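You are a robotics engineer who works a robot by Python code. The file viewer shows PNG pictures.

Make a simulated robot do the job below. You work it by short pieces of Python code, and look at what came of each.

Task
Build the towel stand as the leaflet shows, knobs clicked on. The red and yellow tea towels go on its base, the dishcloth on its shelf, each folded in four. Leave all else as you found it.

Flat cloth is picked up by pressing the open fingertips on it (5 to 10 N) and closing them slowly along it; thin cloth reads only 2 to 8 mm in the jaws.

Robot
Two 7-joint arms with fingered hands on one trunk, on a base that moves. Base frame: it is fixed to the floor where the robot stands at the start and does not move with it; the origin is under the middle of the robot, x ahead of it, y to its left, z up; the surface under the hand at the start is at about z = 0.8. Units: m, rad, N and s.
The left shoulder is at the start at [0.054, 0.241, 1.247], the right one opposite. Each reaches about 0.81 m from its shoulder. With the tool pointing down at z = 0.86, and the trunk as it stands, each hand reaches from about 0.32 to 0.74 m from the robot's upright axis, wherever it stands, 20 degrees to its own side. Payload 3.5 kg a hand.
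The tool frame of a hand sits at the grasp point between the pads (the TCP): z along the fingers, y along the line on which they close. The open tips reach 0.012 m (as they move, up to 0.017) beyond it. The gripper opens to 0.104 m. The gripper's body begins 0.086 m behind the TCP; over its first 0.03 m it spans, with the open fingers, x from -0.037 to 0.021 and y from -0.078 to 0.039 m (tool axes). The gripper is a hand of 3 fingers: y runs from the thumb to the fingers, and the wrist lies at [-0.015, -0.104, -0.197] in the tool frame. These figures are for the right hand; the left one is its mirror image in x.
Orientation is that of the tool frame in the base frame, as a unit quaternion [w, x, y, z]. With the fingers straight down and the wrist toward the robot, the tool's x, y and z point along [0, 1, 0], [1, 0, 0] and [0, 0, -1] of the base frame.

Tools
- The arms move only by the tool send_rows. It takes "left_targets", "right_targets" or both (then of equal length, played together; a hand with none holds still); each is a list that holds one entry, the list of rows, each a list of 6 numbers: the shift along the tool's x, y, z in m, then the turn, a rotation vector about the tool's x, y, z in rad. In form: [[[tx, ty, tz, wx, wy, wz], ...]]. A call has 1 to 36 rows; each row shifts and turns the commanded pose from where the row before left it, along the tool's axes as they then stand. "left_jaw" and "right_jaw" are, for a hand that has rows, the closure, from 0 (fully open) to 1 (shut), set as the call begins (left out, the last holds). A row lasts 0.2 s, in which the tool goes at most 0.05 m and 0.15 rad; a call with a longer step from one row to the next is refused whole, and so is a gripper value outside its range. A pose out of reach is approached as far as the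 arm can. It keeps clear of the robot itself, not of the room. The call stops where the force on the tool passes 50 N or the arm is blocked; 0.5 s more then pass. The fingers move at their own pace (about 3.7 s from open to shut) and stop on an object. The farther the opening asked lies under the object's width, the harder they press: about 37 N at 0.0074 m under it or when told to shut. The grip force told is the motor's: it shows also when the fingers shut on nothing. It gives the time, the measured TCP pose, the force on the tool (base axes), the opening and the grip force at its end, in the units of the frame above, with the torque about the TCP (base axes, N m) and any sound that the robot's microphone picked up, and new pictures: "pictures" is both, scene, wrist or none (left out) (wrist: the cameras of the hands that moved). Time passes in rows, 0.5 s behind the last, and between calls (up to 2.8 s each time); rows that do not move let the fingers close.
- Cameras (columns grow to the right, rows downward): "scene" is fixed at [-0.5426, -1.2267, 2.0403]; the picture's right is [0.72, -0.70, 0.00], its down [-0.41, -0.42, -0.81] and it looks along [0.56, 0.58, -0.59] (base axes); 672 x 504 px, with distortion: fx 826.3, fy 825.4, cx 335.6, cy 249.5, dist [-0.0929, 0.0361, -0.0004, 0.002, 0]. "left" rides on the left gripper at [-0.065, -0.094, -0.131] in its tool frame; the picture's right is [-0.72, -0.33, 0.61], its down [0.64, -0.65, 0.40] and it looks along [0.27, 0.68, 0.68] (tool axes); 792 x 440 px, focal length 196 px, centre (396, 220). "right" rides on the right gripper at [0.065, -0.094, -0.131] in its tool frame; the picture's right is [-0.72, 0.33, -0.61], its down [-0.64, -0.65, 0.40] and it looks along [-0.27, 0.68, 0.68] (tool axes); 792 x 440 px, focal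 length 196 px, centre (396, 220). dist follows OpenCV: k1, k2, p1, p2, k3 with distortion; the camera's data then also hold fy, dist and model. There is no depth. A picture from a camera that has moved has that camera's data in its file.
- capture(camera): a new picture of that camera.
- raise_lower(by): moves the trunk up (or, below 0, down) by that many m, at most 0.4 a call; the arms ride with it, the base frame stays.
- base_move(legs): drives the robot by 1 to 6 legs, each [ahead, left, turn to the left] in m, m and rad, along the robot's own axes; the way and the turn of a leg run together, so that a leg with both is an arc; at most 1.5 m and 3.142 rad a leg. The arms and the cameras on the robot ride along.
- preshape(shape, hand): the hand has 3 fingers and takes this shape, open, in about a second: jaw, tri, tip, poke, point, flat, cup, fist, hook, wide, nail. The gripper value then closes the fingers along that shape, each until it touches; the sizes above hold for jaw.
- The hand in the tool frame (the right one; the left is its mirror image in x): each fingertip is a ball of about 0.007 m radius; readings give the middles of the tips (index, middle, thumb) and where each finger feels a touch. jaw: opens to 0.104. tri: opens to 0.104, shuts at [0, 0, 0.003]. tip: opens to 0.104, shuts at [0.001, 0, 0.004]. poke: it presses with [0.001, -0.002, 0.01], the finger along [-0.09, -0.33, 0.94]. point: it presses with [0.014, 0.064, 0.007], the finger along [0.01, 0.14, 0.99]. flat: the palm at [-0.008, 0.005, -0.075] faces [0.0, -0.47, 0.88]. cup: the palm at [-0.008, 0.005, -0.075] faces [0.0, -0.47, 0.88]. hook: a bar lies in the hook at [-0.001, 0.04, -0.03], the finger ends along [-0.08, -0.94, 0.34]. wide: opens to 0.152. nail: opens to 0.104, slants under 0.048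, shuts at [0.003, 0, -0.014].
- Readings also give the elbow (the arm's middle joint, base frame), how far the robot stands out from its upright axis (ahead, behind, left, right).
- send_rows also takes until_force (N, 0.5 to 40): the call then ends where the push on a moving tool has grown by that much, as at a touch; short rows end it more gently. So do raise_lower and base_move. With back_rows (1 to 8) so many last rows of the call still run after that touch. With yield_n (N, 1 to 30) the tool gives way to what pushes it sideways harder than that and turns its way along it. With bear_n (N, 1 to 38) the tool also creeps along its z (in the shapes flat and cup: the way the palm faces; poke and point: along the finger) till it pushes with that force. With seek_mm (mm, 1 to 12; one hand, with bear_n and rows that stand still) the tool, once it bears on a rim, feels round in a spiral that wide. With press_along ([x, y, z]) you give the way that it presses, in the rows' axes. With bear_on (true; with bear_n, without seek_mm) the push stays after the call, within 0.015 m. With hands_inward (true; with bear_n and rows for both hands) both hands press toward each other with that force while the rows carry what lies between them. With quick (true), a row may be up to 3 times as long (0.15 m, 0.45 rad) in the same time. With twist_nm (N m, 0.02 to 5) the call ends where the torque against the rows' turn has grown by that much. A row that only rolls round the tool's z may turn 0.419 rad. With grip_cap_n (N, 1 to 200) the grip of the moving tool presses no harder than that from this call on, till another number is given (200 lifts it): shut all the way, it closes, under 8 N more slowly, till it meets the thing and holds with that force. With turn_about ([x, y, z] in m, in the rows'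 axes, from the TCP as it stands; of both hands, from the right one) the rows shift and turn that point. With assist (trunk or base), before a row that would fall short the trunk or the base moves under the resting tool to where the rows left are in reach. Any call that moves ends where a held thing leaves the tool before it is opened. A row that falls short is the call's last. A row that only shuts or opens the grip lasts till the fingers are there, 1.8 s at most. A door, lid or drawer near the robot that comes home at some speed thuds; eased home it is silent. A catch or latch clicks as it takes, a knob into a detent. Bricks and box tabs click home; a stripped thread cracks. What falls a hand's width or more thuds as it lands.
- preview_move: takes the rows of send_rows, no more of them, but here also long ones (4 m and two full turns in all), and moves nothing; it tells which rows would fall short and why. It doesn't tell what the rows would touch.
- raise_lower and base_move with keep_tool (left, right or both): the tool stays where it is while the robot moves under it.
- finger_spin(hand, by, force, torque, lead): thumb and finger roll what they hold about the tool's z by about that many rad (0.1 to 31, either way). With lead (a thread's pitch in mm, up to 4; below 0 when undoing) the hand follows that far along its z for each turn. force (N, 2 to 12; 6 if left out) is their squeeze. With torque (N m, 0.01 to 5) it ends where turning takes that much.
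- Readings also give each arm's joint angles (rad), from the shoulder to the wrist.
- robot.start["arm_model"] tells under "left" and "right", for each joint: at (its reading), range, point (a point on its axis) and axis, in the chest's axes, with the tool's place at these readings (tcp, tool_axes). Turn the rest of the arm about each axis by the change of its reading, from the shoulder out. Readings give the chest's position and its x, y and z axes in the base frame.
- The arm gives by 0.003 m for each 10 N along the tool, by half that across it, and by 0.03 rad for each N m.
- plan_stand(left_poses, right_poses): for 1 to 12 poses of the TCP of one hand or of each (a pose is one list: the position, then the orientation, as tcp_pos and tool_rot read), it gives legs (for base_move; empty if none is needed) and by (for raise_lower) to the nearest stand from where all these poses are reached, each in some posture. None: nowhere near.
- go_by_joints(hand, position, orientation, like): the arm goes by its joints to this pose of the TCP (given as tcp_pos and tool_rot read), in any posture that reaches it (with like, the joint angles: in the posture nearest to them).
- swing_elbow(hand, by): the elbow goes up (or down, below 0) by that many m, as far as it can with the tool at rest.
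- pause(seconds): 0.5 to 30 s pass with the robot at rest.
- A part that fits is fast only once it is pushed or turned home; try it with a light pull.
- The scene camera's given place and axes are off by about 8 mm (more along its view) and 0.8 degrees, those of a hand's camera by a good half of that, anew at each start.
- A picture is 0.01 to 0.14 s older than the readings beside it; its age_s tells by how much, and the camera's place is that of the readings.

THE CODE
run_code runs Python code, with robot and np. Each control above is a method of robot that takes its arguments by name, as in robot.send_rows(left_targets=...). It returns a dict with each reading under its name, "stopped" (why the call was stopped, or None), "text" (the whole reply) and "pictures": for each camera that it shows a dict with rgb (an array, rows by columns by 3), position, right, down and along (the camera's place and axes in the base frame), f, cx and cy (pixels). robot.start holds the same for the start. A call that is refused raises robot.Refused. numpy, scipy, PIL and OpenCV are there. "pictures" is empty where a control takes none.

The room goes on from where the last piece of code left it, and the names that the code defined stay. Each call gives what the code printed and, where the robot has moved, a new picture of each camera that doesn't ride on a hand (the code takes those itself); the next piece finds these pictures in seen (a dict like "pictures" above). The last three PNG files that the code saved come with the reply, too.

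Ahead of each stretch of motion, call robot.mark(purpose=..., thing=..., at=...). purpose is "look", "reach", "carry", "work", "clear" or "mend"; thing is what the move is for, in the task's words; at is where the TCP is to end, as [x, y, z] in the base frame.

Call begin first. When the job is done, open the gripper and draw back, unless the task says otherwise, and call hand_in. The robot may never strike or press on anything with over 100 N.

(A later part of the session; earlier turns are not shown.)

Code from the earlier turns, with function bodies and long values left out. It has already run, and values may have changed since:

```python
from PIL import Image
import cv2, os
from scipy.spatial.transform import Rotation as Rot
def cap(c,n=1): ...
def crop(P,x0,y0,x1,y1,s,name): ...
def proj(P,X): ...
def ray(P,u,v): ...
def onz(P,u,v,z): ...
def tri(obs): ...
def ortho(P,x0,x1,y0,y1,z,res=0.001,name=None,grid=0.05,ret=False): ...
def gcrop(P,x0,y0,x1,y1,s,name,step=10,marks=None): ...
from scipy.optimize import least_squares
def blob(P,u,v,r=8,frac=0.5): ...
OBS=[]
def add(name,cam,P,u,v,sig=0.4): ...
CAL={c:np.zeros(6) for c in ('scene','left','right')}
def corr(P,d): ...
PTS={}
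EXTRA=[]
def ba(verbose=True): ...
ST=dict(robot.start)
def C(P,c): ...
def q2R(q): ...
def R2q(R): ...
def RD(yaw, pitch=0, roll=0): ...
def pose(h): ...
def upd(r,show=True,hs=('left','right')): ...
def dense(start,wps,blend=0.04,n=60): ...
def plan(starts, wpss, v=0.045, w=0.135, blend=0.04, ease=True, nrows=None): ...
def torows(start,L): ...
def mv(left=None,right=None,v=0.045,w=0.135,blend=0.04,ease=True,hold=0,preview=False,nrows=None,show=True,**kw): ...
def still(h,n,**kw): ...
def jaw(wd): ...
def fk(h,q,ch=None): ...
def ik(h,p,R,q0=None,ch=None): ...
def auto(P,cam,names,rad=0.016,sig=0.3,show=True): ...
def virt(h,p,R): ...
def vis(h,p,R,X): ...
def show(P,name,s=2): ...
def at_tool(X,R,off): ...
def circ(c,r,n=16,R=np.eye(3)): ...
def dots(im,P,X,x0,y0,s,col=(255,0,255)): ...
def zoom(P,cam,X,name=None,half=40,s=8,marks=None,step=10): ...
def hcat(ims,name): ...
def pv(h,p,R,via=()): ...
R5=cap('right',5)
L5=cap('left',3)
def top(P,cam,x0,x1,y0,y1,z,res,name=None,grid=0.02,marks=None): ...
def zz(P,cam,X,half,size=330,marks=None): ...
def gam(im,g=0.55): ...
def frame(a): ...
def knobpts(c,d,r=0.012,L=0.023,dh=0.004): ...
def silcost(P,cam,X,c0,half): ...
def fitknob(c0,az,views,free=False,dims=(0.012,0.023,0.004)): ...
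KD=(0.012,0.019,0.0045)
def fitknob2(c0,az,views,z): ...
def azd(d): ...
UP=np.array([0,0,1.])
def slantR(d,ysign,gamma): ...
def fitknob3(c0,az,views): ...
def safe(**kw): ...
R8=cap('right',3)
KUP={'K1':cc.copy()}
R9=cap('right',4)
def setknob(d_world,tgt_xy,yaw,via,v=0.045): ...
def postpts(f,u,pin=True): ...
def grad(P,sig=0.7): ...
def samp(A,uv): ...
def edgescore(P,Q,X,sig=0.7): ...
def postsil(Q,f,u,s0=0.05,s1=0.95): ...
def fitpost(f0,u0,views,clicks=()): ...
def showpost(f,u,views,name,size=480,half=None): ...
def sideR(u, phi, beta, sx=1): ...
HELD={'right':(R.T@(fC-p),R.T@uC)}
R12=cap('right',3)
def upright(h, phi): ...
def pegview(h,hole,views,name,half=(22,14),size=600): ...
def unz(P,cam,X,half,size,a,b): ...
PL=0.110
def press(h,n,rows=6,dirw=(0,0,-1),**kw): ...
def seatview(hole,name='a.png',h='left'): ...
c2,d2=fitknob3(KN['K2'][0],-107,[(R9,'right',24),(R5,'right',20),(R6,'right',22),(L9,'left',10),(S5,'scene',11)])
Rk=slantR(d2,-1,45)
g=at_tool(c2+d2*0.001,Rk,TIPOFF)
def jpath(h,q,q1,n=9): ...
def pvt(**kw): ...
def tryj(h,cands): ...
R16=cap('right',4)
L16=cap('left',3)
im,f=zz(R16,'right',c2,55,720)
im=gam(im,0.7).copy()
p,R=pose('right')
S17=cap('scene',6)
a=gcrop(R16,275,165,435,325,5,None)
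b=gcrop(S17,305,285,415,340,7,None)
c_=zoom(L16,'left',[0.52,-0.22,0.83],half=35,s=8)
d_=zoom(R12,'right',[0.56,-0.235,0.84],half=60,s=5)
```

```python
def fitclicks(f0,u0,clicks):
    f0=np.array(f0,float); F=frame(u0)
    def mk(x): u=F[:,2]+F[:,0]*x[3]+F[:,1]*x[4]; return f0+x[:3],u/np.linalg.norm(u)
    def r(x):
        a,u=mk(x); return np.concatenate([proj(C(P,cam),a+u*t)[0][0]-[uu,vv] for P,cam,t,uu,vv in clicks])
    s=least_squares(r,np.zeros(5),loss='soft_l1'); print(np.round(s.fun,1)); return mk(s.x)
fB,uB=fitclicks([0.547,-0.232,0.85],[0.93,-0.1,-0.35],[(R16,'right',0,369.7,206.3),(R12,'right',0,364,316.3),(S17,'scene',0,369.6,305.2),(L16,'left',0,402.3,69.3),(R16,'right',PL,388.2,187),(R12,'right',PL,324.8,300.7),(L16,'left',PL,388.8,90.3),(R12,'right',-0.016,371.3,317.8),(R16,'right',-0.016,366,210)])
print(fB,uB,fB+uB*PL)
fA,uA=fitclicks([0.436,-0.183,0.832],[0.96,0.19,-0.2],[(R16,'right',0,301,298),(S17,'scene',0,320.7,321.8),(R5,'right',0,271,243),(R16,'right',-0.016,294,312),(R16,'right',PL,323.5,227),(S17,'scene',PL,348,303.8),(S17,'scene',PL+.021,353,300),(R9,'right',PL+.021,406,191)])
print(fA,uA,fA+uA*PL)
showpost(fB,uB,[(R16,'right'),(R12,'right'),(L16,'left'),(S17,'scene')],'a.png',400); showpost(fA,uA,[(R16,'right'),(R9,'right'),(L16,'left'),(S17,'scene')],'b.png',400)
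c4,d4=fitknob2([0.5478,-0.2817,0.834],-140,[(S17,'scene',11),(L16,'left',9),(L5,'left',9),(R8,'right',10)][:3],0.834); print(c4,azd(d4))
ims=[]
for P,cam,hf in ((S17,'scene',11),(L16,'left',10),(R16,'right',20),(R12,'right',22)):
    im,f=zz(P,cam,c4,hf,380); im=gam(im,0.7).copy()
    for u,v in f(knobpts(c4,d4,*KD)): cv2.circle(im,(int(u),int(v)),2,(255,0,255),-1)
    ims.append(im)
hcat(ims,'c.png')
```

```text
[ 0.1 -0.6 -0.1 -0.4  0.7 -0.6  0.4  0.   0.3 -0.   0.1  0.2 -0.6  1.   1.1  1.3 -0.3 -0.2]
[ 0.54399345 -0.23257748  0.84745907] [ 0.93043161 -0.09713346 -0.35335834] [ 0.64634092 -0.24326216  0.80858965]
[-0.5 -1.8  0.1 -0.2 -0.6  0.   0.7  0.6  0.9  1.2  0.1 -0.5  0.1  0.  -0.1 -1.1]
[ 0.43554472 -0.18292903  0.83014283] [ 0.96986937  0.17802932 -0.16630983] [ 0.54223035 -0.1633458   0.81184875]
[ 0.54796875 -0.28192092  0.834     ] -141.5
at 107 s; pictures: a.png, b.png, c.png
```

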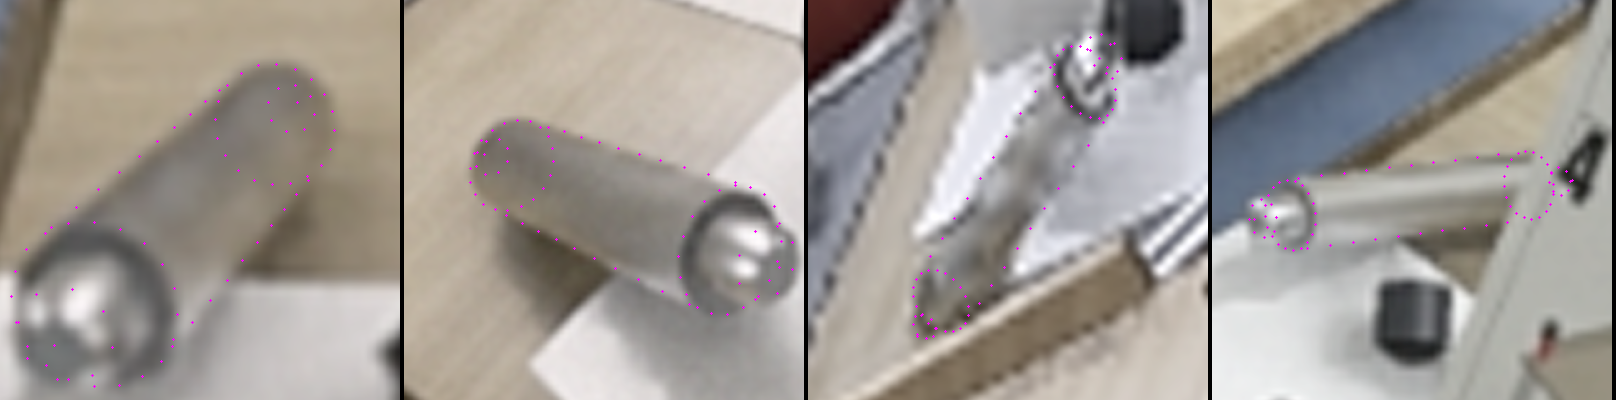

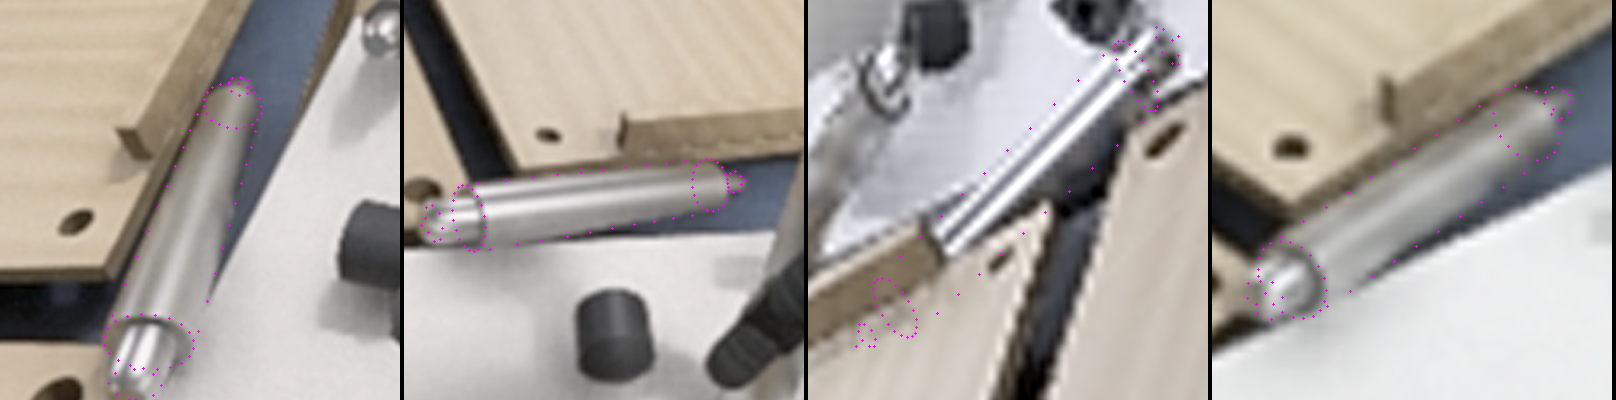

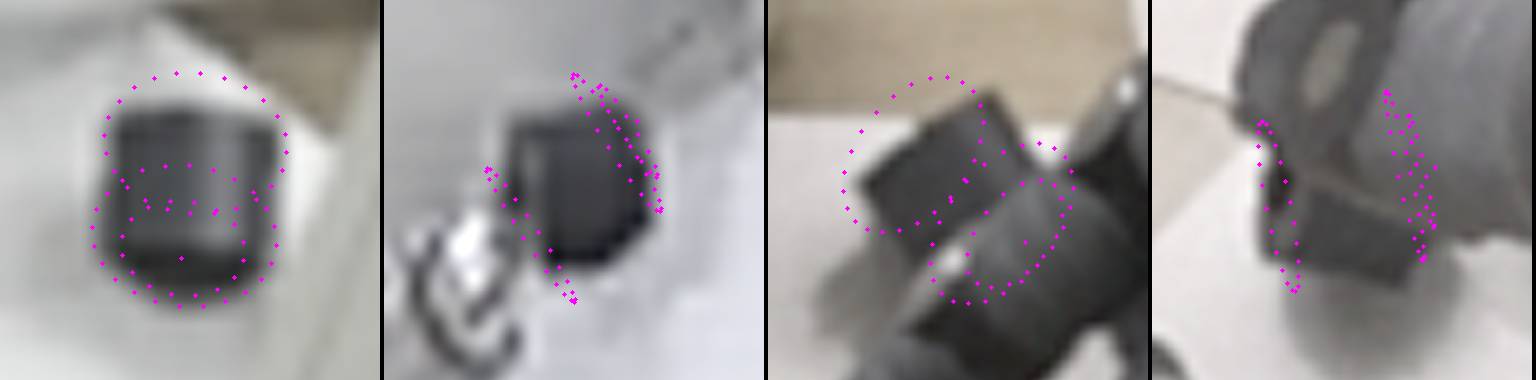

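```python
def lieR(u,beta,sx,twist=0):
    # grasp of a lying post from above; beta>0: hand leans toward the pin; sx=+1: tool x toward the pin
    u=np.array(u,float); u/=np.linalg.norm(u); n=UP-u*u[2]; n/=np.linalg.norm(n); n=Rot.from_rotvec(u*np.radians(twist)).apply(n); b=np.radians(beta)
    z=-(np.cos(b)*n+np.sin(b)*u); x=sx*(np.cos(b)*u-np.sin(b)*n); return np.stack([x,np.cross(z,x),z],1)
JOFF={'right':np.array([-0.0015,-0.0003,0.0036]),'left':np.array([0.0015,-0.0003,0.0036])}
Rg=lieR(uA,-15,-1); gA=at_tool(fA+uA*0.016+[0,0,0.0012],Rg,JOFF['right']); print(np.round(Rg,2),gA)
robot.mark(purpose="reach",thing="post lying beside the base",at=[float(x) for x in gA])
still('right',1,right_jaw=jaw(0.044))
p,R=pose('right')
safe(right=[(p-R[:,2]*0.03+[0,0,0.015],R),((0.42,-0.35,0.90),RD(85,0,-20)),(gA-Rg[:,2]*0.075,Rg)],blend=0.025)
r=upd(robot.preshape(shape='jaw',hand='right'),False)
safe(right=[(gA-Rg[:,2]*0.03,Rg)],right_jaw=jaw(0.033),nrows=10); print(ST['right_joint angles'],ST['right_elbow'],ST['right_fingertips'])
R18=cap('right',4); L18=cap('left',3); showpost(fA,uA,[(R18,'right'),(L18,'left')],'a.png',700)
```

```text
[[-0.98 -0.18  0.09]
 [-0.18  0.98  0.02]
 [-0.09  0.   -1.  ]] [ 0.44920487 -0.18011656  0.83212388]
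t 108.5 stopped: None
  right [ 0.4184 -0.4898  0.8121] yaw 70.1 z [ 0.66 -0.24 -0.71] F [-2.0, -0.2, 1.4] w 0.0416 g 0.1
  | left_mean force: [0.59, -0.28, -0.22] | right_mean force: [-2.03, -0.31, 1.82] | right joints allow a turn about the tool's z of: [6.283, -3.665]
t 111.0 stopped: None
  right [ 0.4423 -0.1805  0.9074] yaw 100.7 z [ 0.09  0.02 -1.  ] F [-0.2, -0.1, -0.2] w 0.0418 g 0.0
  | right joints allow a turn about the tool's z of: [2.443, -1.745]
t 114.3 stopped: None
  right [ 0.4459 -0.1812  0.8619] yaw 100.2 z [ 0.1   0.01 -1.  ] F [-0.5, 1.4, 0.2] w 0.0317 g 0.0
  | right joints allow a turn about the tool's z of: [3.491, -1.745]
[1.119, 0.541, -0.822, 1.213, 1.546, -1.471, -1.339] [0.198, -0.378, 1.034] [[0.0056, 0.024, 0.0035], [-0.0113, 0.0229, 0.0035], [0.0003, -0.0242, 0.0026]]
at 114 s; pictures: scene, a.png
```

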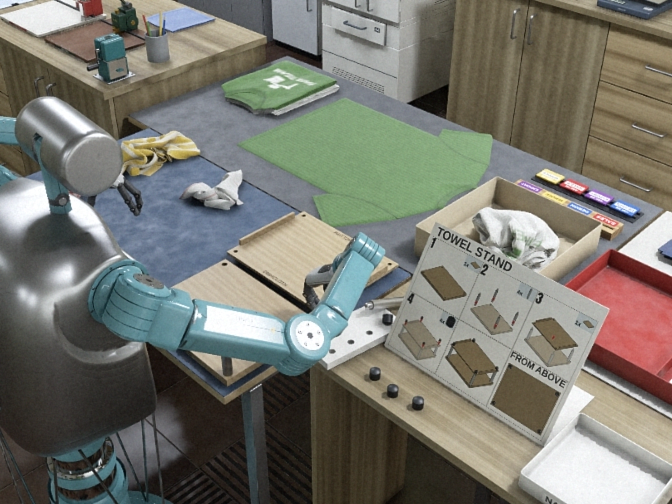

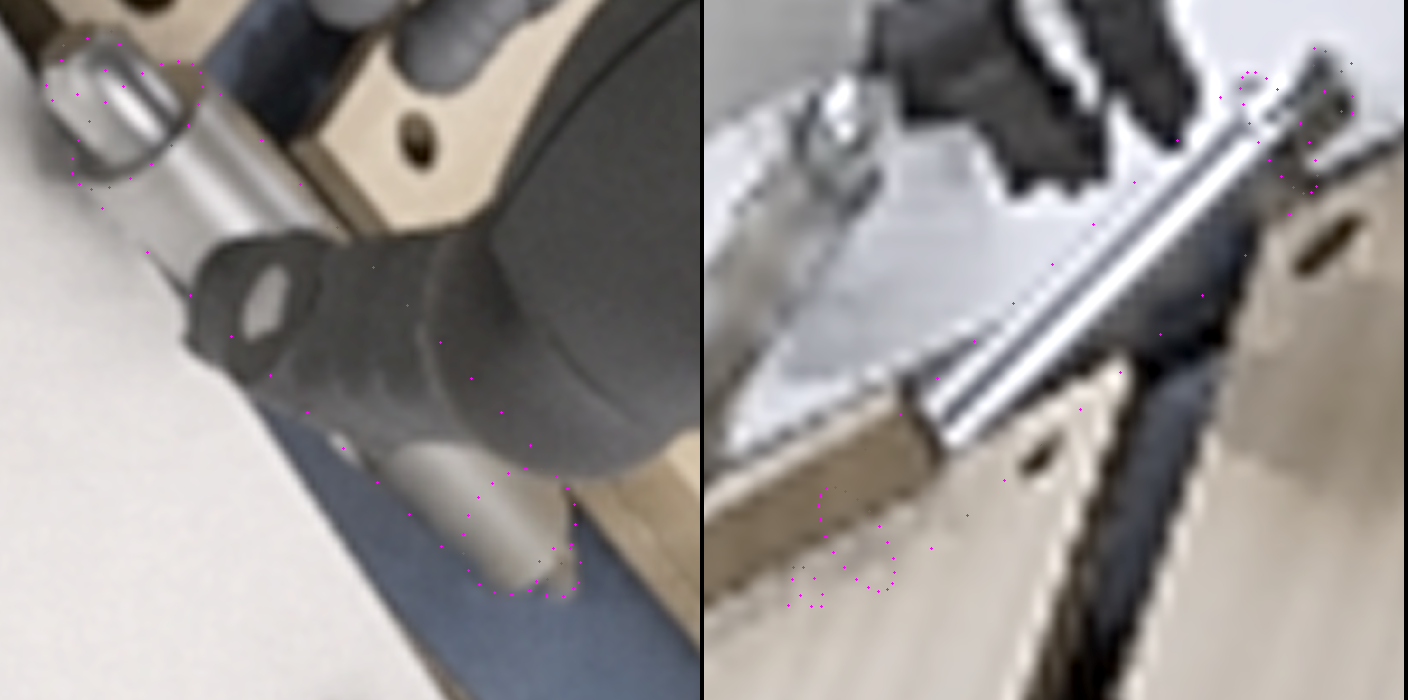

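```python
r=safe(right=[(gA,Rg)],v=0.012,until_force=4)
r=still('right',2,right_jaw=1.0,grip_cap_n=12); print(ST['right_fingertips'])
assert 0.012<ST['right_width']<0.022 and '-,' not in str(ST.get('right_touch'))
p,R=pose('right'); HELD['right']=(R.T@(fA-p),R.T@uA)
robot.mark(purpose="carry",thing="post, handed to the left hand for the far left hole",at=[0.40,-0.03,0.98])
r=safe(right=[(p+[0,-0.002,0.02],R),(p+[0,-0.002,0.05],R)],v=0.015,blend=0.01); print(ST['right_fingertips'])
R19=cap('right',4); L19=cap('left',3); p,R=pose('right'); showpost(p+R@HELD['right'][0],R@HELD['right'][1],[(R19,'right'),(L19,'left')],'a.png',600)
```

```text
t 116.3 stopped: stopped in row 4 (right hand): the force on the tool changed by as much as was asked; the commanded pose now lies on the row's line, as far along as the tool got
  right [ 0.4485 -0.18    0.8348] yaw 100.2 z [ 0.09  0.02 -1.  ] F [0.1, 0.3, 1.3] w 0.0317 g 0.2
  | right_touch: [[0.0094, 0.0246, 0.0116], -, -] | right joints allow a turn about the tool's z of: [3.84, -0.873] | stopped in row 4 (right hand): the force on the tool changed by as much as was asked; the commanded pose now lies on the row's line, as far along as the tool got
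t 117.8 stopped: None
  right [ 0.4485 -0.1802  0.8349] yaw 100.2 z [ 0.09  0.02 -1.  ] F [-1.0, 0.5, 0.5] w 0.0156 g 11.7
  | left_mean force: [0.87, 0.44, -1.1] | right_mean force: [-0.59, 0.84, 1.41] | right_touch: [[0.0061, 0.0111, 0.0029], [-0.0106, 0.0096, 0.006], [0.0005, -0.0116, 0.0029]] | right joints allow a turn about the tool's z of: [3.84, -0.873]
[[0.006, 0.0148, 0.004], [-0.0107, 0.0154, 0.0045], [0.0001, -0.0161, 0.0035]]
t 119.1 stopped: None
  right [ 0.4483 -0.182   0.8847] yaw 100.2 z [ 0.09  0.02 -1.  ] F [-0.8, 1.4, -0.7] w 0.0156 g 12.2
  | right_touch: [[0.0057, 0.0109, 0.0034], [-0.0107, 0.0095, 0.0061], [0.0004, -0.0105, 0.0027]] | right joints allow a turn about the tool's z of: [2.618, -1.745]
[[0.006, 0.0148, 0.004], [-0.0112, 0.0139, 0.0036], [0.0001, -0.0161, 0.0035]]
at 119 s; pictures: scene, a.png
```

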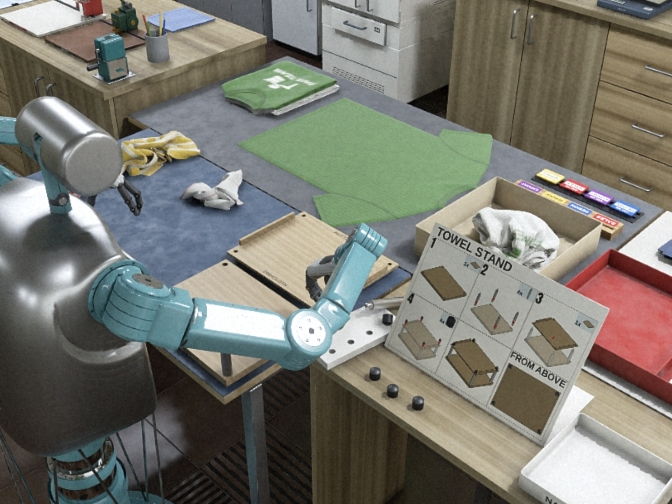

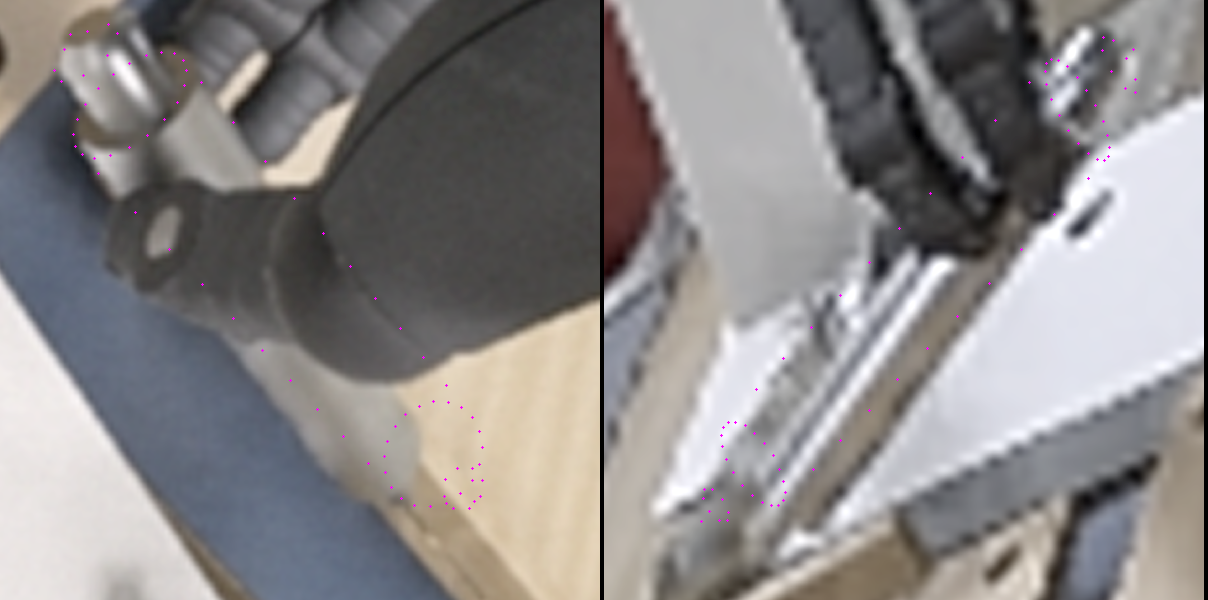

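```python
p,R=pose('right'); a0=np.array([-np.cos(np.radians(25)),0,np.sin(np.radians(25))]); gc=np.array([-0.001,-0.0005,0.0055]); HELD['right']=(gc-a0*0.016,a0)
RH=RD(115,0,-55); pH=np.array([0.39,-0.03,0.94])
fH,uH=pH+RH@HELD['right'][0],RH@a0
RL=lieR(uH,35,1); gL=at_tool(fH+uH*0.078,RL,JOFF['left']); print(uH,gL,np.round(RL,2))
pl,Rl=pose('left')
safe(right=[(p+[-0.02,0.05,0.04],RD(105,0,-25)),(pH,RH)],left=[((0.36,0.2,1.02),RD(-55)),(gL-RL[:,2]*0.05,RL)],left_jaw=jaw(0.042),grip_cap_n=14)
print(ST['right_joint angles'],ST['left_joint angles'],ST['right_fingertips'])
R20=cap('right',4); L20=cap('left',3); S20=cap('scene',6); p,R=pose('right'); fH,uH=p+R@HELD['right'][0],R@HELD['right'][1]
showpost(fH,uH,[(R20,'right'),(L20,'left'),(S20,'scene')],'a.png',520)
```

```text
[0.78488557 0.36599815 0.5       ] [ 0.44253413 -0.00638563  0.97238152] [[ 0.9   0.42 -0.08]
 [ 0.42 -0.91 -0.04]
 [-0.09  0.   -1.  ]]
t 121.7 stopped: None
  left [ 0.4462 -0.0053  1.023 ] yaw -64.8 z [-0.08 -0.04 -1.  ] F [0.3, 0.3, -0.7] w 0.0422 g 0.1
  right [ 0.39   -0.0302  0.9394] yaw 115.4 z [ 0.74  0.35 -0.57] F [-0.8, 0.6, 1.2] w 0.0154 g 13.8
  | right_touch: [[0.005, 0.0109, 0.0026], [-0.0101, 0.0092, 0.0064], [0.0, -0.0111, 0.0025]] | left joints allow a turn about the tool's z of: [0.873, -2.443] | right joints allow a turn about the tool's z of: [1.396, -3.84]
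[0.773, 0.609, -0.77, 2.046, 1.155, -0.897, -1.408] [1.456, 0.25, -0.962, 1.356, 1.356, -1.395, -0.145] [[0.006, 0.0148, 0.004], [-0.0112, 0.0139, 0.0036], [0.0001, -0.0161, 0.0035]]
at 122 s; pictures: scene, a.png
```

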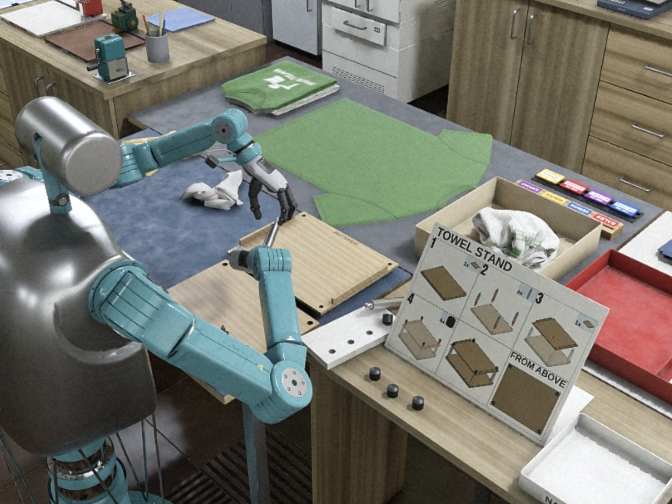

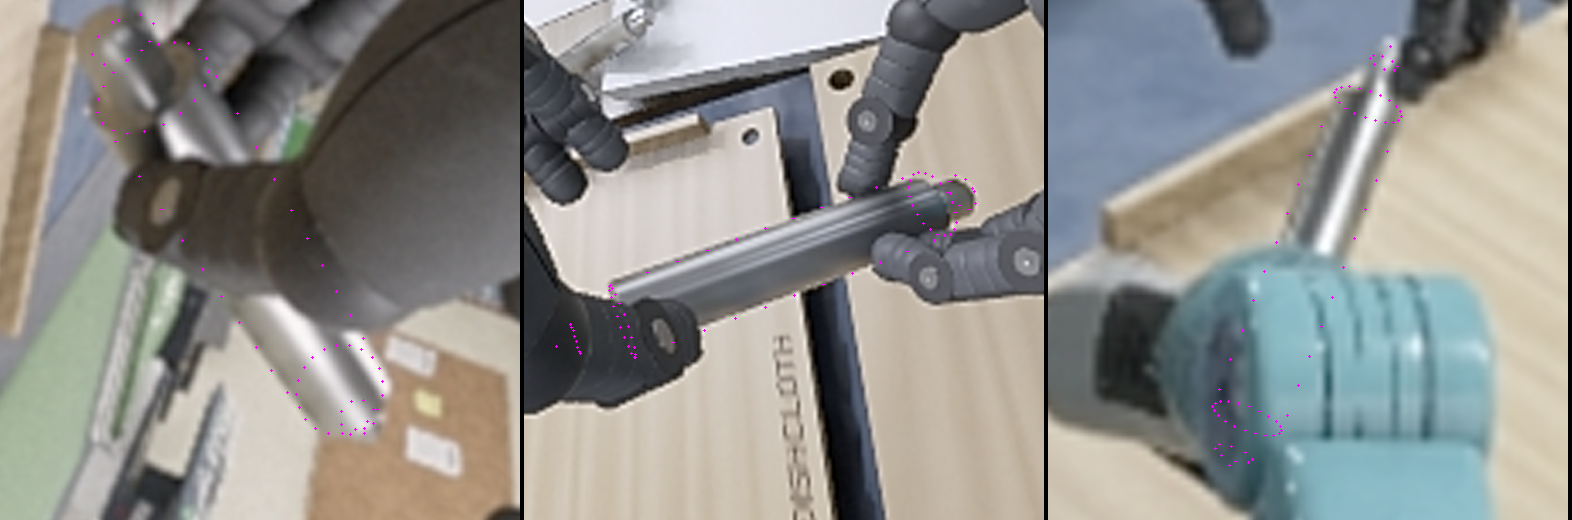

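```python
vs=[(R20,'right',0.55,0.95),(L20,'left',0.3,0.8),(S20,'scene',0.55,0.95)]
fH,uH=fitpost(fH,uH,vs); print(fH,uH)
showpost(fH,uH,vs,'a.png',450)
RL=lieR(uH,33,1); gL=at_tool(fH+uH*0.076,RL,JOFF['left'])
robot.mark(purpose="reach",thing="post held by the right hand",at=[float(x) for x in gL])
r=safe(left=[(gL,RL)],v=0.018,left_jaw=jaw(0.036))
r=still('left',2,left_jaw=1.0,grip_cap_n=10); print(ST['left_fingertips'],ST['right_wrist_force'])
```

```text
[ 0.38374549 -0.03295347  0.92950177] [0.78037242 0.34649273 0.52053979]
t 123.1 stopped: None
  left [ 0.4419 -0.0067  0.9718] yaw -66.5 z [-0.03 -0.01 -1.  ] F [0.7, 0.7, -0.4] w 0.0345 g 0.1
  | right_touch: [[0.0041, 0.0111, 0.0028], [-0.0101, 0.0086, 0.0061], [-0.0001, -0.0113, 0.0034]] | left joints allow a turn about the tool's z of: [1.047, -2.618]
t 124.8 stopped: None
  left [ 0.4419 -0.007   0.9724] yaw -66.5 z [-0.03 -0.01 -1.  ] F [1.1, -0.2, 0.1] w 0.0143 g 6.4
  | left_mean force: [1.05, 0.31, -0.12] | left_touch: [[-0.0052, 0.0085, 0.0055], [0.0095, 0.0089, 0.0021], [0.0012, -0.0116, 0.0039]] | right_mean force: [-0.84, 1.28, 0.93] | right_touch: [[0.0058, 0.0107, 0.0028], [-0.0099, 0.0094, 0.006], [-0.0003, -0.0109, 0.0027]] | left joints allow a turn about the tool's z of: [1.047, -2.618]
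[[-0.006, 0.014, 0.005], [0.0121, 0.0141, 0.0035], [-0.0002, -0.0174, 0.0032]] [-1.0, 1.8, 0.7]
at 125 s; pictures: scene, a.png
```

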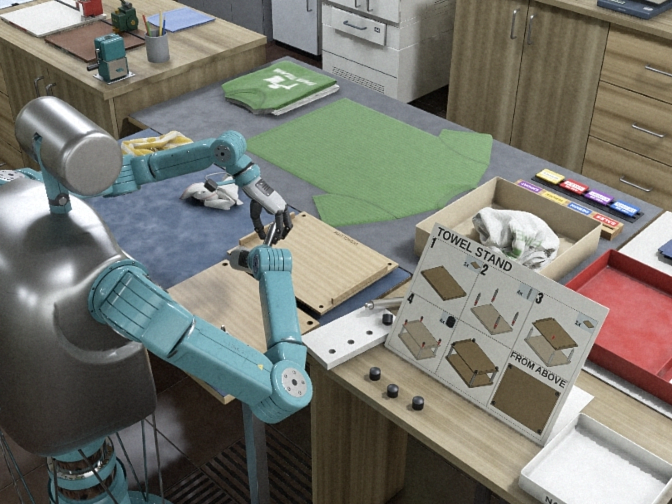

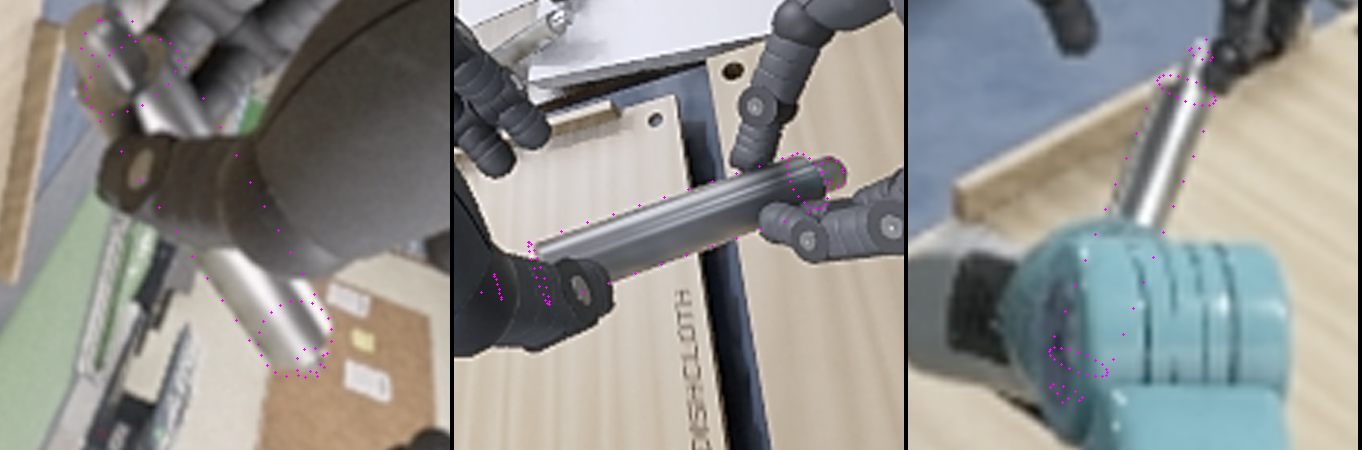

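```python
def ony(P,u,v,y): d=ray(P,u,v); return P['position']+d*(y-P['position'][1])/d[1]
for uv in ((150,345),(155,418),(100,460)): print([np.round(ony(C(S20,'scene'),*uv,y),3) for y in (-0.10,-0.15)])
p,R=pose('left'); HELD['left']=(R.T@(fH-p),R.T@uH)
r=still('right',1,right_jaw=jaw(0.04))
hole=PTS['bFL'].copy(); Ri=upright('left',10); gi=at_tool(hole+[0,0,0.028],Ri,HELD['left'][0])
robot.mark(purpose="carry",thing="post to the far left hole of the base",at=[float(x) for x in gi-[0,0,0.028]])
pr,Rr=pose('right')
safe(right=[(pr-Rr[:,2]*0.035+[0,-0.005,0],Rr),((0.40,-0.17,0.975),RD(100,0,-30)),((0.47,-0.235,0.94),RD(86,0,-18))],left=[(p+[0.003,0.002,0.002],R),(gi+[0,-0.03,0.04],upright('left',14)),(gi,Ri)],blend=0.02,right_jaw=jaw(0.034))
print(ST['left_joint angles'],ST['left_fingertips'],ST['left_elbow'])
R21=cap('right',4); L21=cap('left',4); S21=cap('scene',6)
p,R=pose('left'); showpost(p+R@HELD['left'][0],R@HELD['left'][1],[(L21,'left'),(R21,'right'),(S21,'scene')],'a.png',520)
pegview('left',hole,[(L21,'left'),(R21,'right'),(S21,'scene')],'b.png',half=(28,14,14),size=520)
```

```text
[array([ 0.05 , -0.1  ,  0.944]), array([ 0.024, -0.15 ,  0.992])]
[array([ 0.032, -0.1  ,  0.749]), array([ 0.007, -0.15 ,  0.806])]
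[array([-0.107, -0.1  ,  0.726]), array([-0.126, -0.15 ,  0.784])]
t 126.1 stopped: stopped in row 1 (left hand): the held thing left the tool; the commanded pose is now the measured one
  right [ 0.3901 -0.0306  0.9396] yaw 115.4 z [ 0.74  0.35 -0.57] F [-0.5, 0.8, 2.1] w 0.0387 g 0.1
  | left_mean force: [1.0, 0.48, -0.27] | right_mean force: [-0.65, 1.19, 1.5] | right joints allow a turn about the tool's z of: [1.396, -3.84] | stopped in row 1 (left hand): the held thing left the tool; the commanded pose is now the measured one
t 129.2 stopped: None
  left [0.4172 0.1537 0.9259] yaw -80.4 z [ 0.83  0.14 -0.55] F [-0.7, 0.1, 0.0] w 0.0 g 2.1
  right [ 0.4694 -0.2355  0.9398] yaw 85.8 z [ 0.3  -0.02 -0.95] F [-0.4, 0.0, 0.0] w 0.0352 g 0.1
  | left joints allow a turn about the tool's z of: [3.84, -2.094] | right joints allow a turn about the tool's z of: [3.491, -2.269]
[0.984, 0.981, -1.201, 2.232, 0.262, -0.757, -0.229] [[-0.0063, 0.0045, 0.0042], [0.0119, 0.0027, 0.0026], [0.0002, -0.0065, 0.0034]] [0.112, 0.476, 1.052]
at 129 s; pictures: scene, a.png, b.png
```

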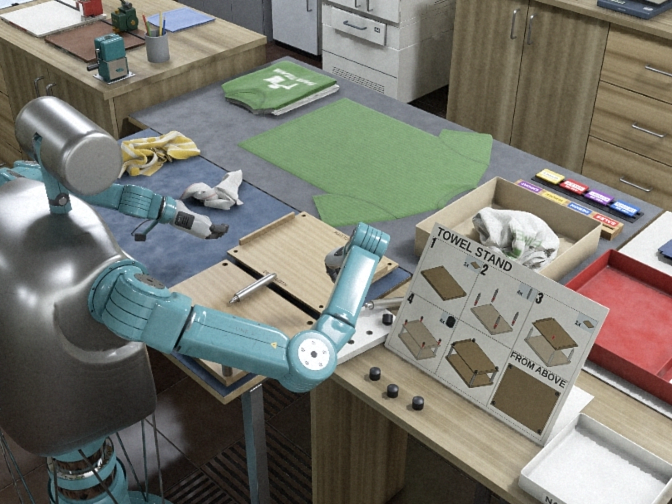

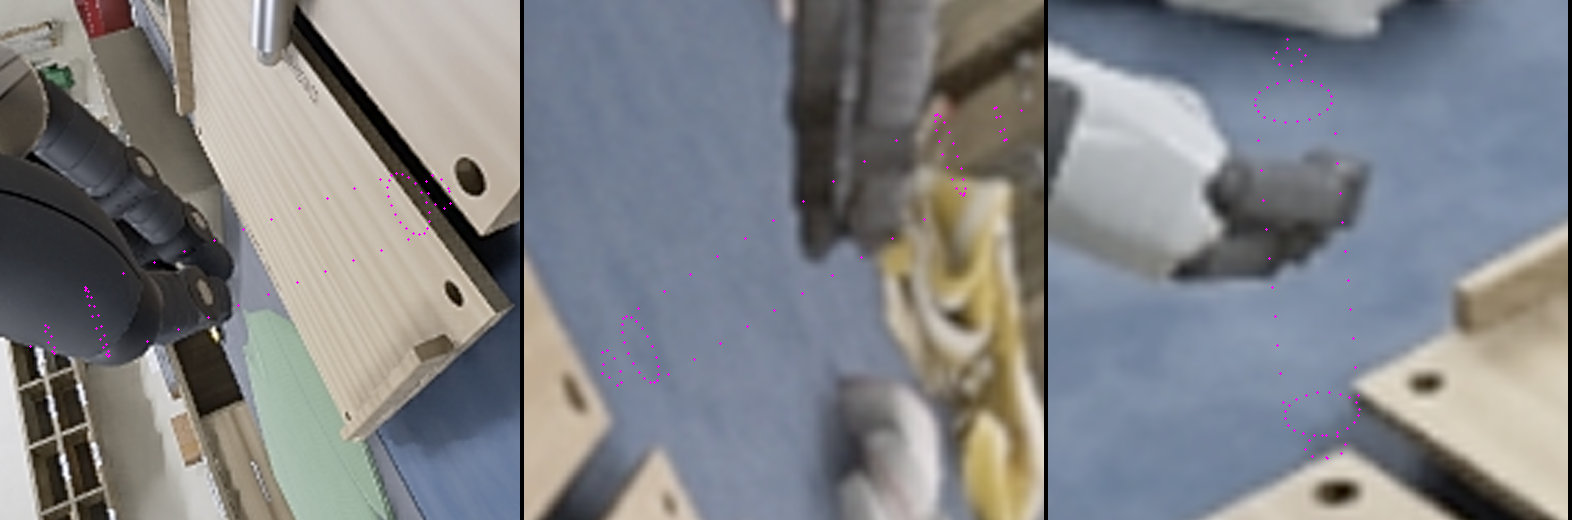

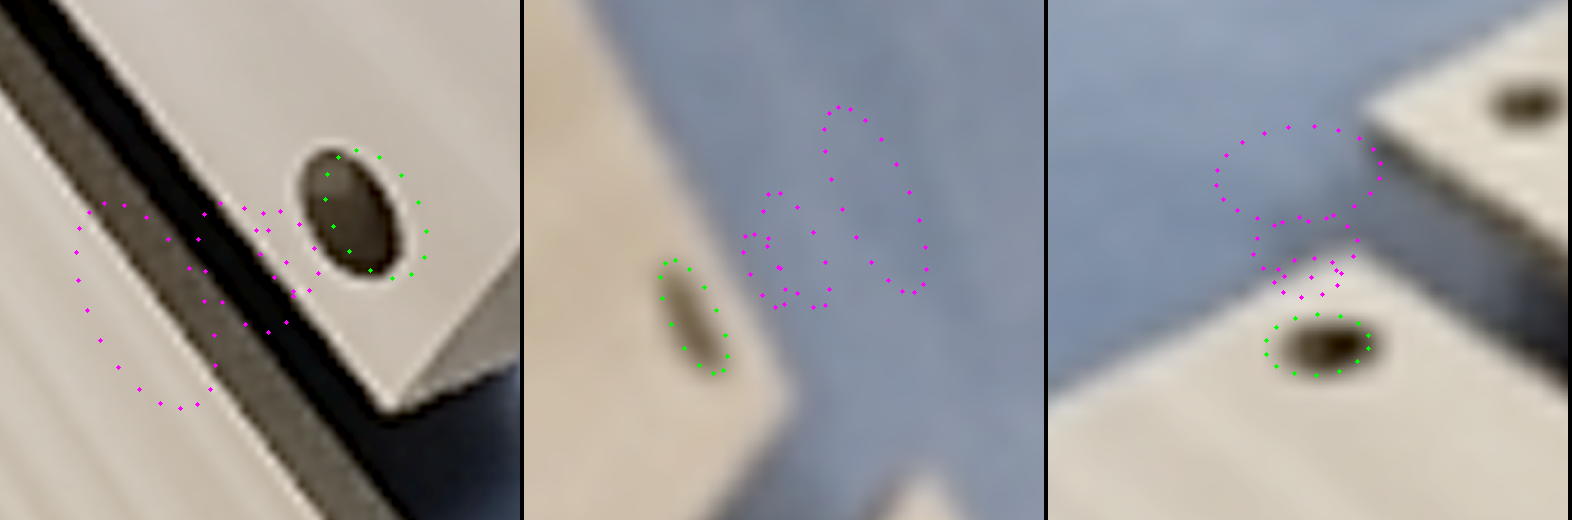

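```python
S22=cap('scene',6); R22=cap('right',4); L22=cap('left',3)
print(np.abs(S22['rgb'][265:310,220:290].astype(int)-S21['rgb'][265:310,220:290]).max())
X=[0.43,0.0,0.835]
hcat([zoom(S22,'scene',X,half=40,s=7),zoom(R22,'right',X,half=55,s=6)],'a.png'); show(L22,'b.png',1.5); show(R22,'c.png',1.5)
```

```text
5
at 129 s; pictures: a.png, b.png, c.png
```

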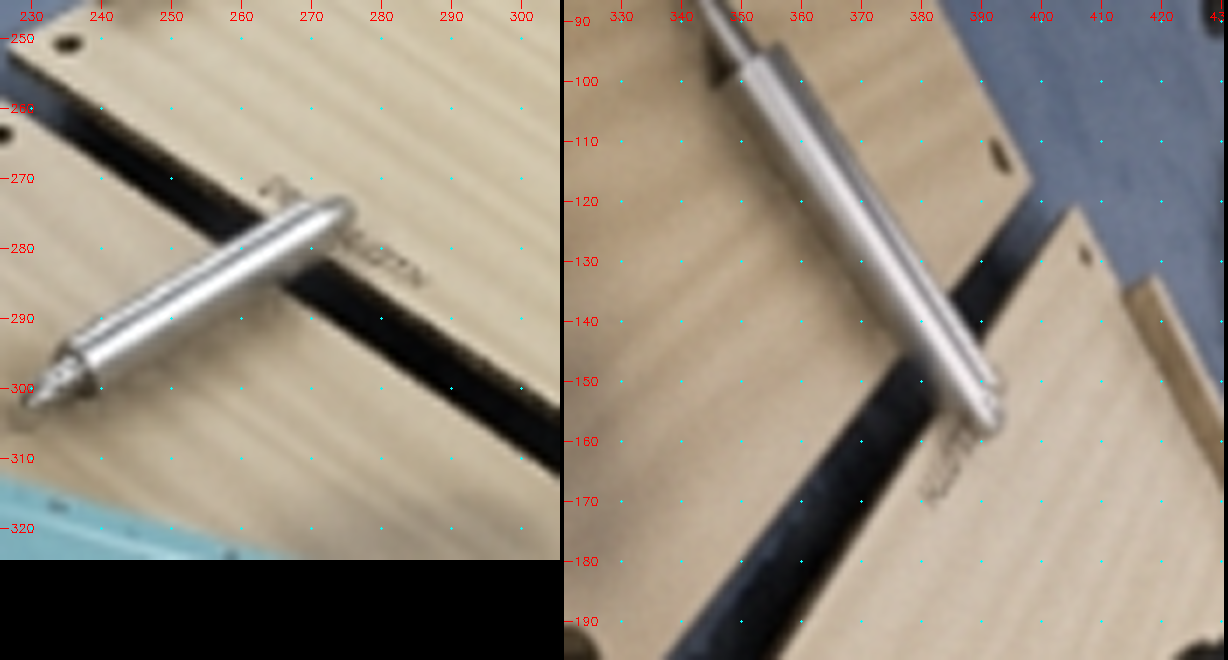

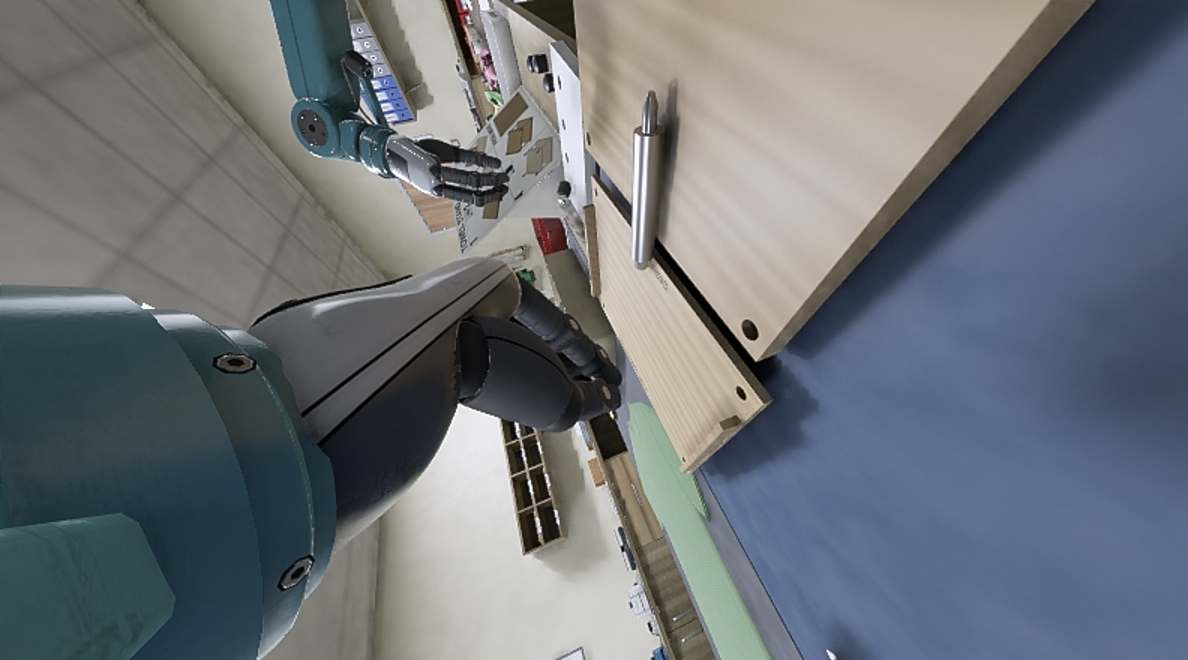

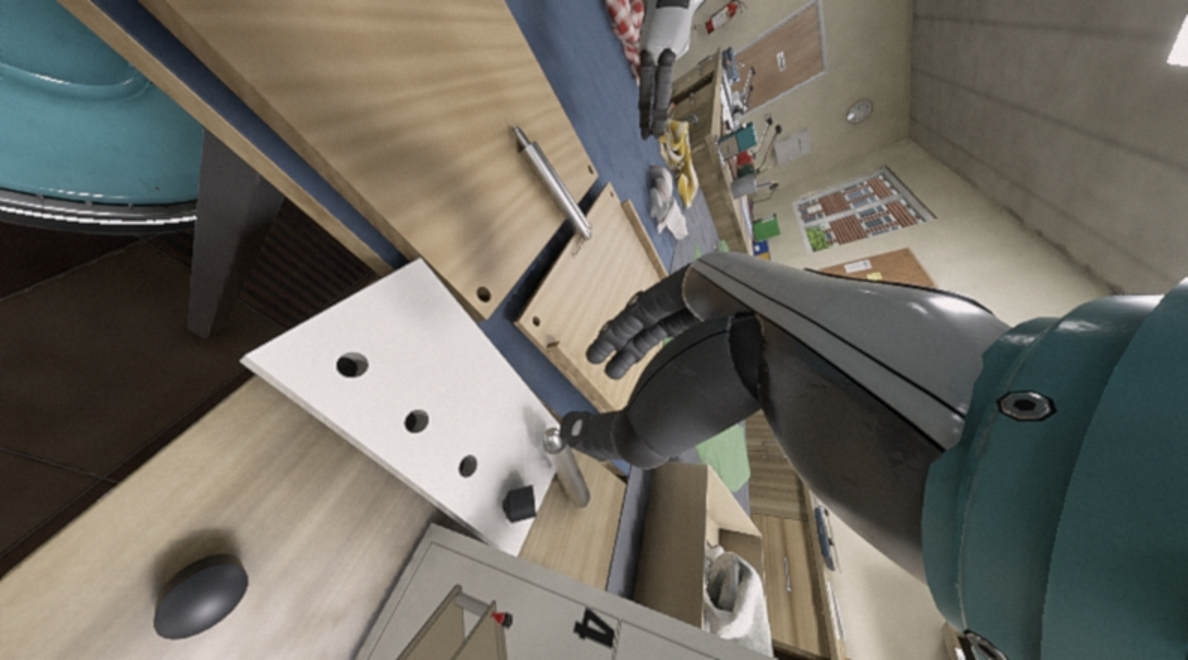

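```python
for n in ('FL','FR','NL'): PTS['b2'+n]=PTS['b'+n].copy()
def auto2(P,cam,names,rad=0.014,sig=0.35,tol=4):
    for n in names:
        Q=C(P,cam); uv,z=proj(Q,PTS[n]); u,v=uv[0]
        if z[0]<0 or not(5<u<P['rgb'].shape[1]-5 and 5<v<P['rgb'].shape[0]-5): print(n,'out',end='; ');continue
        r=int(max(4,np.abs(proj(Q,PTS[n]+np.array([[rad,0,0],[0,rad,0],[rad*.7,rad*.7,0],[rad*.7,-rad*.7,0]]))[0]-uv).max()*0.8))
        b=blob(P,u,v,r); print(n,np.round(np.array(b)-[u,v],1),end='; ')
        if np.hypot(b[0]-u,b[1]-v)<tol: add(n,cam,P,*b,sig)
        else: print('REJ',end=' ')
    print()
auto2(L22,'left',['b2FL','b2FR','sNL']); auto2(R22,'right',['b2FL','b2FR','sNL','sNR']); auto2(S22,'scene',['b2FL','b2FR','sNL','sFL']); auto2(L20,'left',['b2FR','sNR']); auto2(L18,'left',['b2FL','b2NL','b2FR']); auto2(R18,'right',['b2FR','b2NL','sNR']); auto2(S17,'scene',['b2FL','b2FR'])
EXTRA.append(lambda p:[(p[a][2]-p['bFR'][2])/0.0003 for a in ('b2FL','b2FR','b2NL')])
ba(False); print({k:np.round(v,4).tolist() for k,v in CAL.items()})
for n in ('bFL','b2FL','bFR','b2FR','bNL','b2NL','bNR','sNL','sNR'): print(n,np.round(PTS[n],4),np.round([np.linalg.norm(proj(C(o[2],o[1]),PTS[n])[0][0]-o[3:5]) for o in OBS if o[0]==n],1))
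fA,uA=fitclicks([0.48,0.02,0.835],[-1,0,0],[(S22,'scene',PL,235.7,297.3),(S22,'scene',PL+.021,228.7,302),(S22,'scene',-0.016,274.5,274.5),(R22,'right',PL,350.5,97.5),(R22,'right',-0.016,391.8,157),(L22,'left',PL,432.3,87),(L22,'left',PL+.021,435,61),(L22,'left',-0.016,426.5,177)])
vs=[(R22,'right'),(L22,'left'),(S22,'scene')]; print(fA,uA)
PR=0.0105
fA,uA=fitpost(fA,uA,vs,[(L22,'left',PL,432.3,87),(R22,'right',PL,350.5,97.5)]); print(fA,uA,fA+uA*PL); showpost(fA,uA,vs,'a.png',500)
```

```text
b2FL [-2.6  0. ]; b2FR [-0.5 -1.9]; sNL [-0.8  0.6]; 
b2FL [-0.2  0.3]; b2FR [-3.  -1.5]; sNL [-0.  -0.1]; sNR [-0.1  0.1]; 
b2FL [0.8 0.2]; b2FR [-0.8  1.3]; sNL [-0.  -0.1]; sFL [-0.  0.]; 
b2FR [ 1.5 -1.5]; sNR [-0.5 -0.4]; 
b2FL [ 0.  -0.2]; b2NL [-0.1  1.4]; b2FR [ 0.7 -0.4]; 
b2FR [-2.4 -1.4]; b2NL [0.2 0.2]; sNR [-0.1  0.2]; 
b2FL [0.2 0.1]; b2FR [-0.7  0.8]; 
{'scene': [0.0019, 0.0013, 0.0057, 0.0189, 0.0025, -0.0046], 'left': [-0.0002, -0.0004, -0.0002, -0.0086, 0.0037, 0.0002], 'right': [-0.0023, 0.0014, 0.0044, -0.0006, -0.0033, -0.0049]}
bFL [0.4208 0.1535 0.8215] [0.1 0.  0.1 0.1 0.1 0.1]
b2FL [0.4216 0.1522 0.8215] [0.3 0.2 0.3 0.2 0.3]
bFR [ 0.4266 -0.1579  0.8214] [0.1 0.1 0.1 0.1 0.1 0.2 0.2 0.1 0.4]
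b2FR [ 0.4232 -0.1593  0.8213] [0.2 0.7 0.3 0.6 0.6 0.6 0.2]
bNL [0.1834 0.1486 0.8213] [0.3 0.4]
b2NL [0.1832 0.1509 0.8213] [0.1 0.2]
bNR [ 0.1897 -0.1629  0.8213] [0.2 0.1]
sNL [0.4741 0.1748 0.8237] [0.2 0.1 0.1 0.1 0.1 0.1 0.2 0.1 0.1]
sNR [ 0.4789 -0.1368  0.8236] [0.  0.1 0.  0.  0.1 0.  0.2 0.1 0.2 0.3 0.1 0.5 0.2]
[ 0.2  0.1  0.3 -0.5  0.9 -0.4  1.1 -0.5  0.4  2.   0.8 -1.3 -0.2 -0.3  0.3  0.7]
[0.4603086  0.01989577 0.83254934] [-0.99936605 -0.03545799 -0.0031978 ]
[0.45998797 0.02497526 0.83546186] [-0.99865575 -0.05058641 -0.01130036] [0.35013584 0.01941076 0.83421882]
at 129 s; pictures: a.png
```

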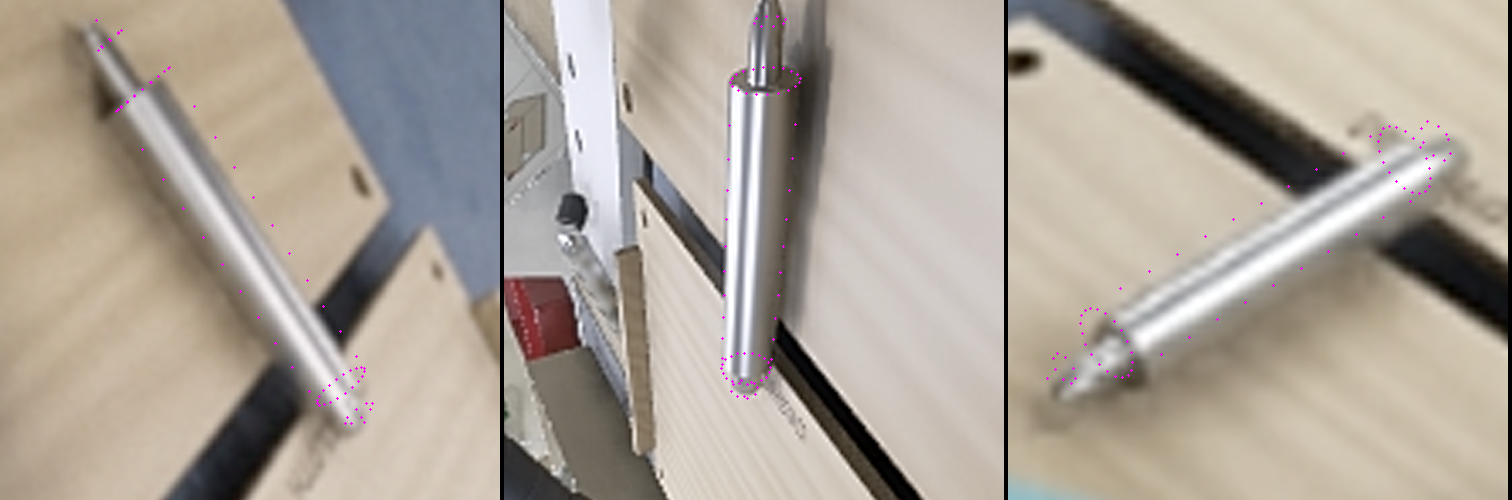

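```python
fA=np.array([0.4603,0.0199,0.8325]); uA=np.array([-0.9994,-0.0355,0.0])
Rg=lieR(uA,14,-1); gA=at_tool(fA+uA*0.060,Rg,JOFF['left']+[0,0,-0.0004]); print(np.round(Rg,2),gA)
robot.mark(purpose="mend",thing="post that slipped onto the base",at=[float(x) for x in gA])
safe(left=[(gA-Rg[:,2]*0.06+[0,0.02,0],Rg),(gA-Rg[:,2]*0.035,Rg)],left_jaw=jaw(0.04),blend=0.02)
print(ST['left_joint angles'],ST['left_fingertips'])
L23=cap('left',3); showpost(fA,uA,[(L23,'left'),(S22,'scene'),(R22,'right')],'a.png',520)
```

```text
[[ 0.97  0.04  0.24]
 [ 0.03 -1.    0.01]
 [ 0.24  0.   -0.97]] [0.39811846 0.01739104 0.83524206]
t 131.2 stopped: None
  left [0.3901 0.0165 0.8684] yaw -87.6 z [ 0.24  0.01 -0.97] F [0.0, 0.2, -0.6] w 0.0378 g 0.0
  | left joints allow a turn about the tool's z of: [2.793, -2.443]
[1.272, 0.51, -1.335, 1.728, 1.23, -0.953, -0.466] [[-0.0058, 0.0268, 0.0039], [0.0113, 0.0272, 0.0041], [0.0001, -0.0286, 0.0034]]
at 131 s; pictures: scene, a.png
```

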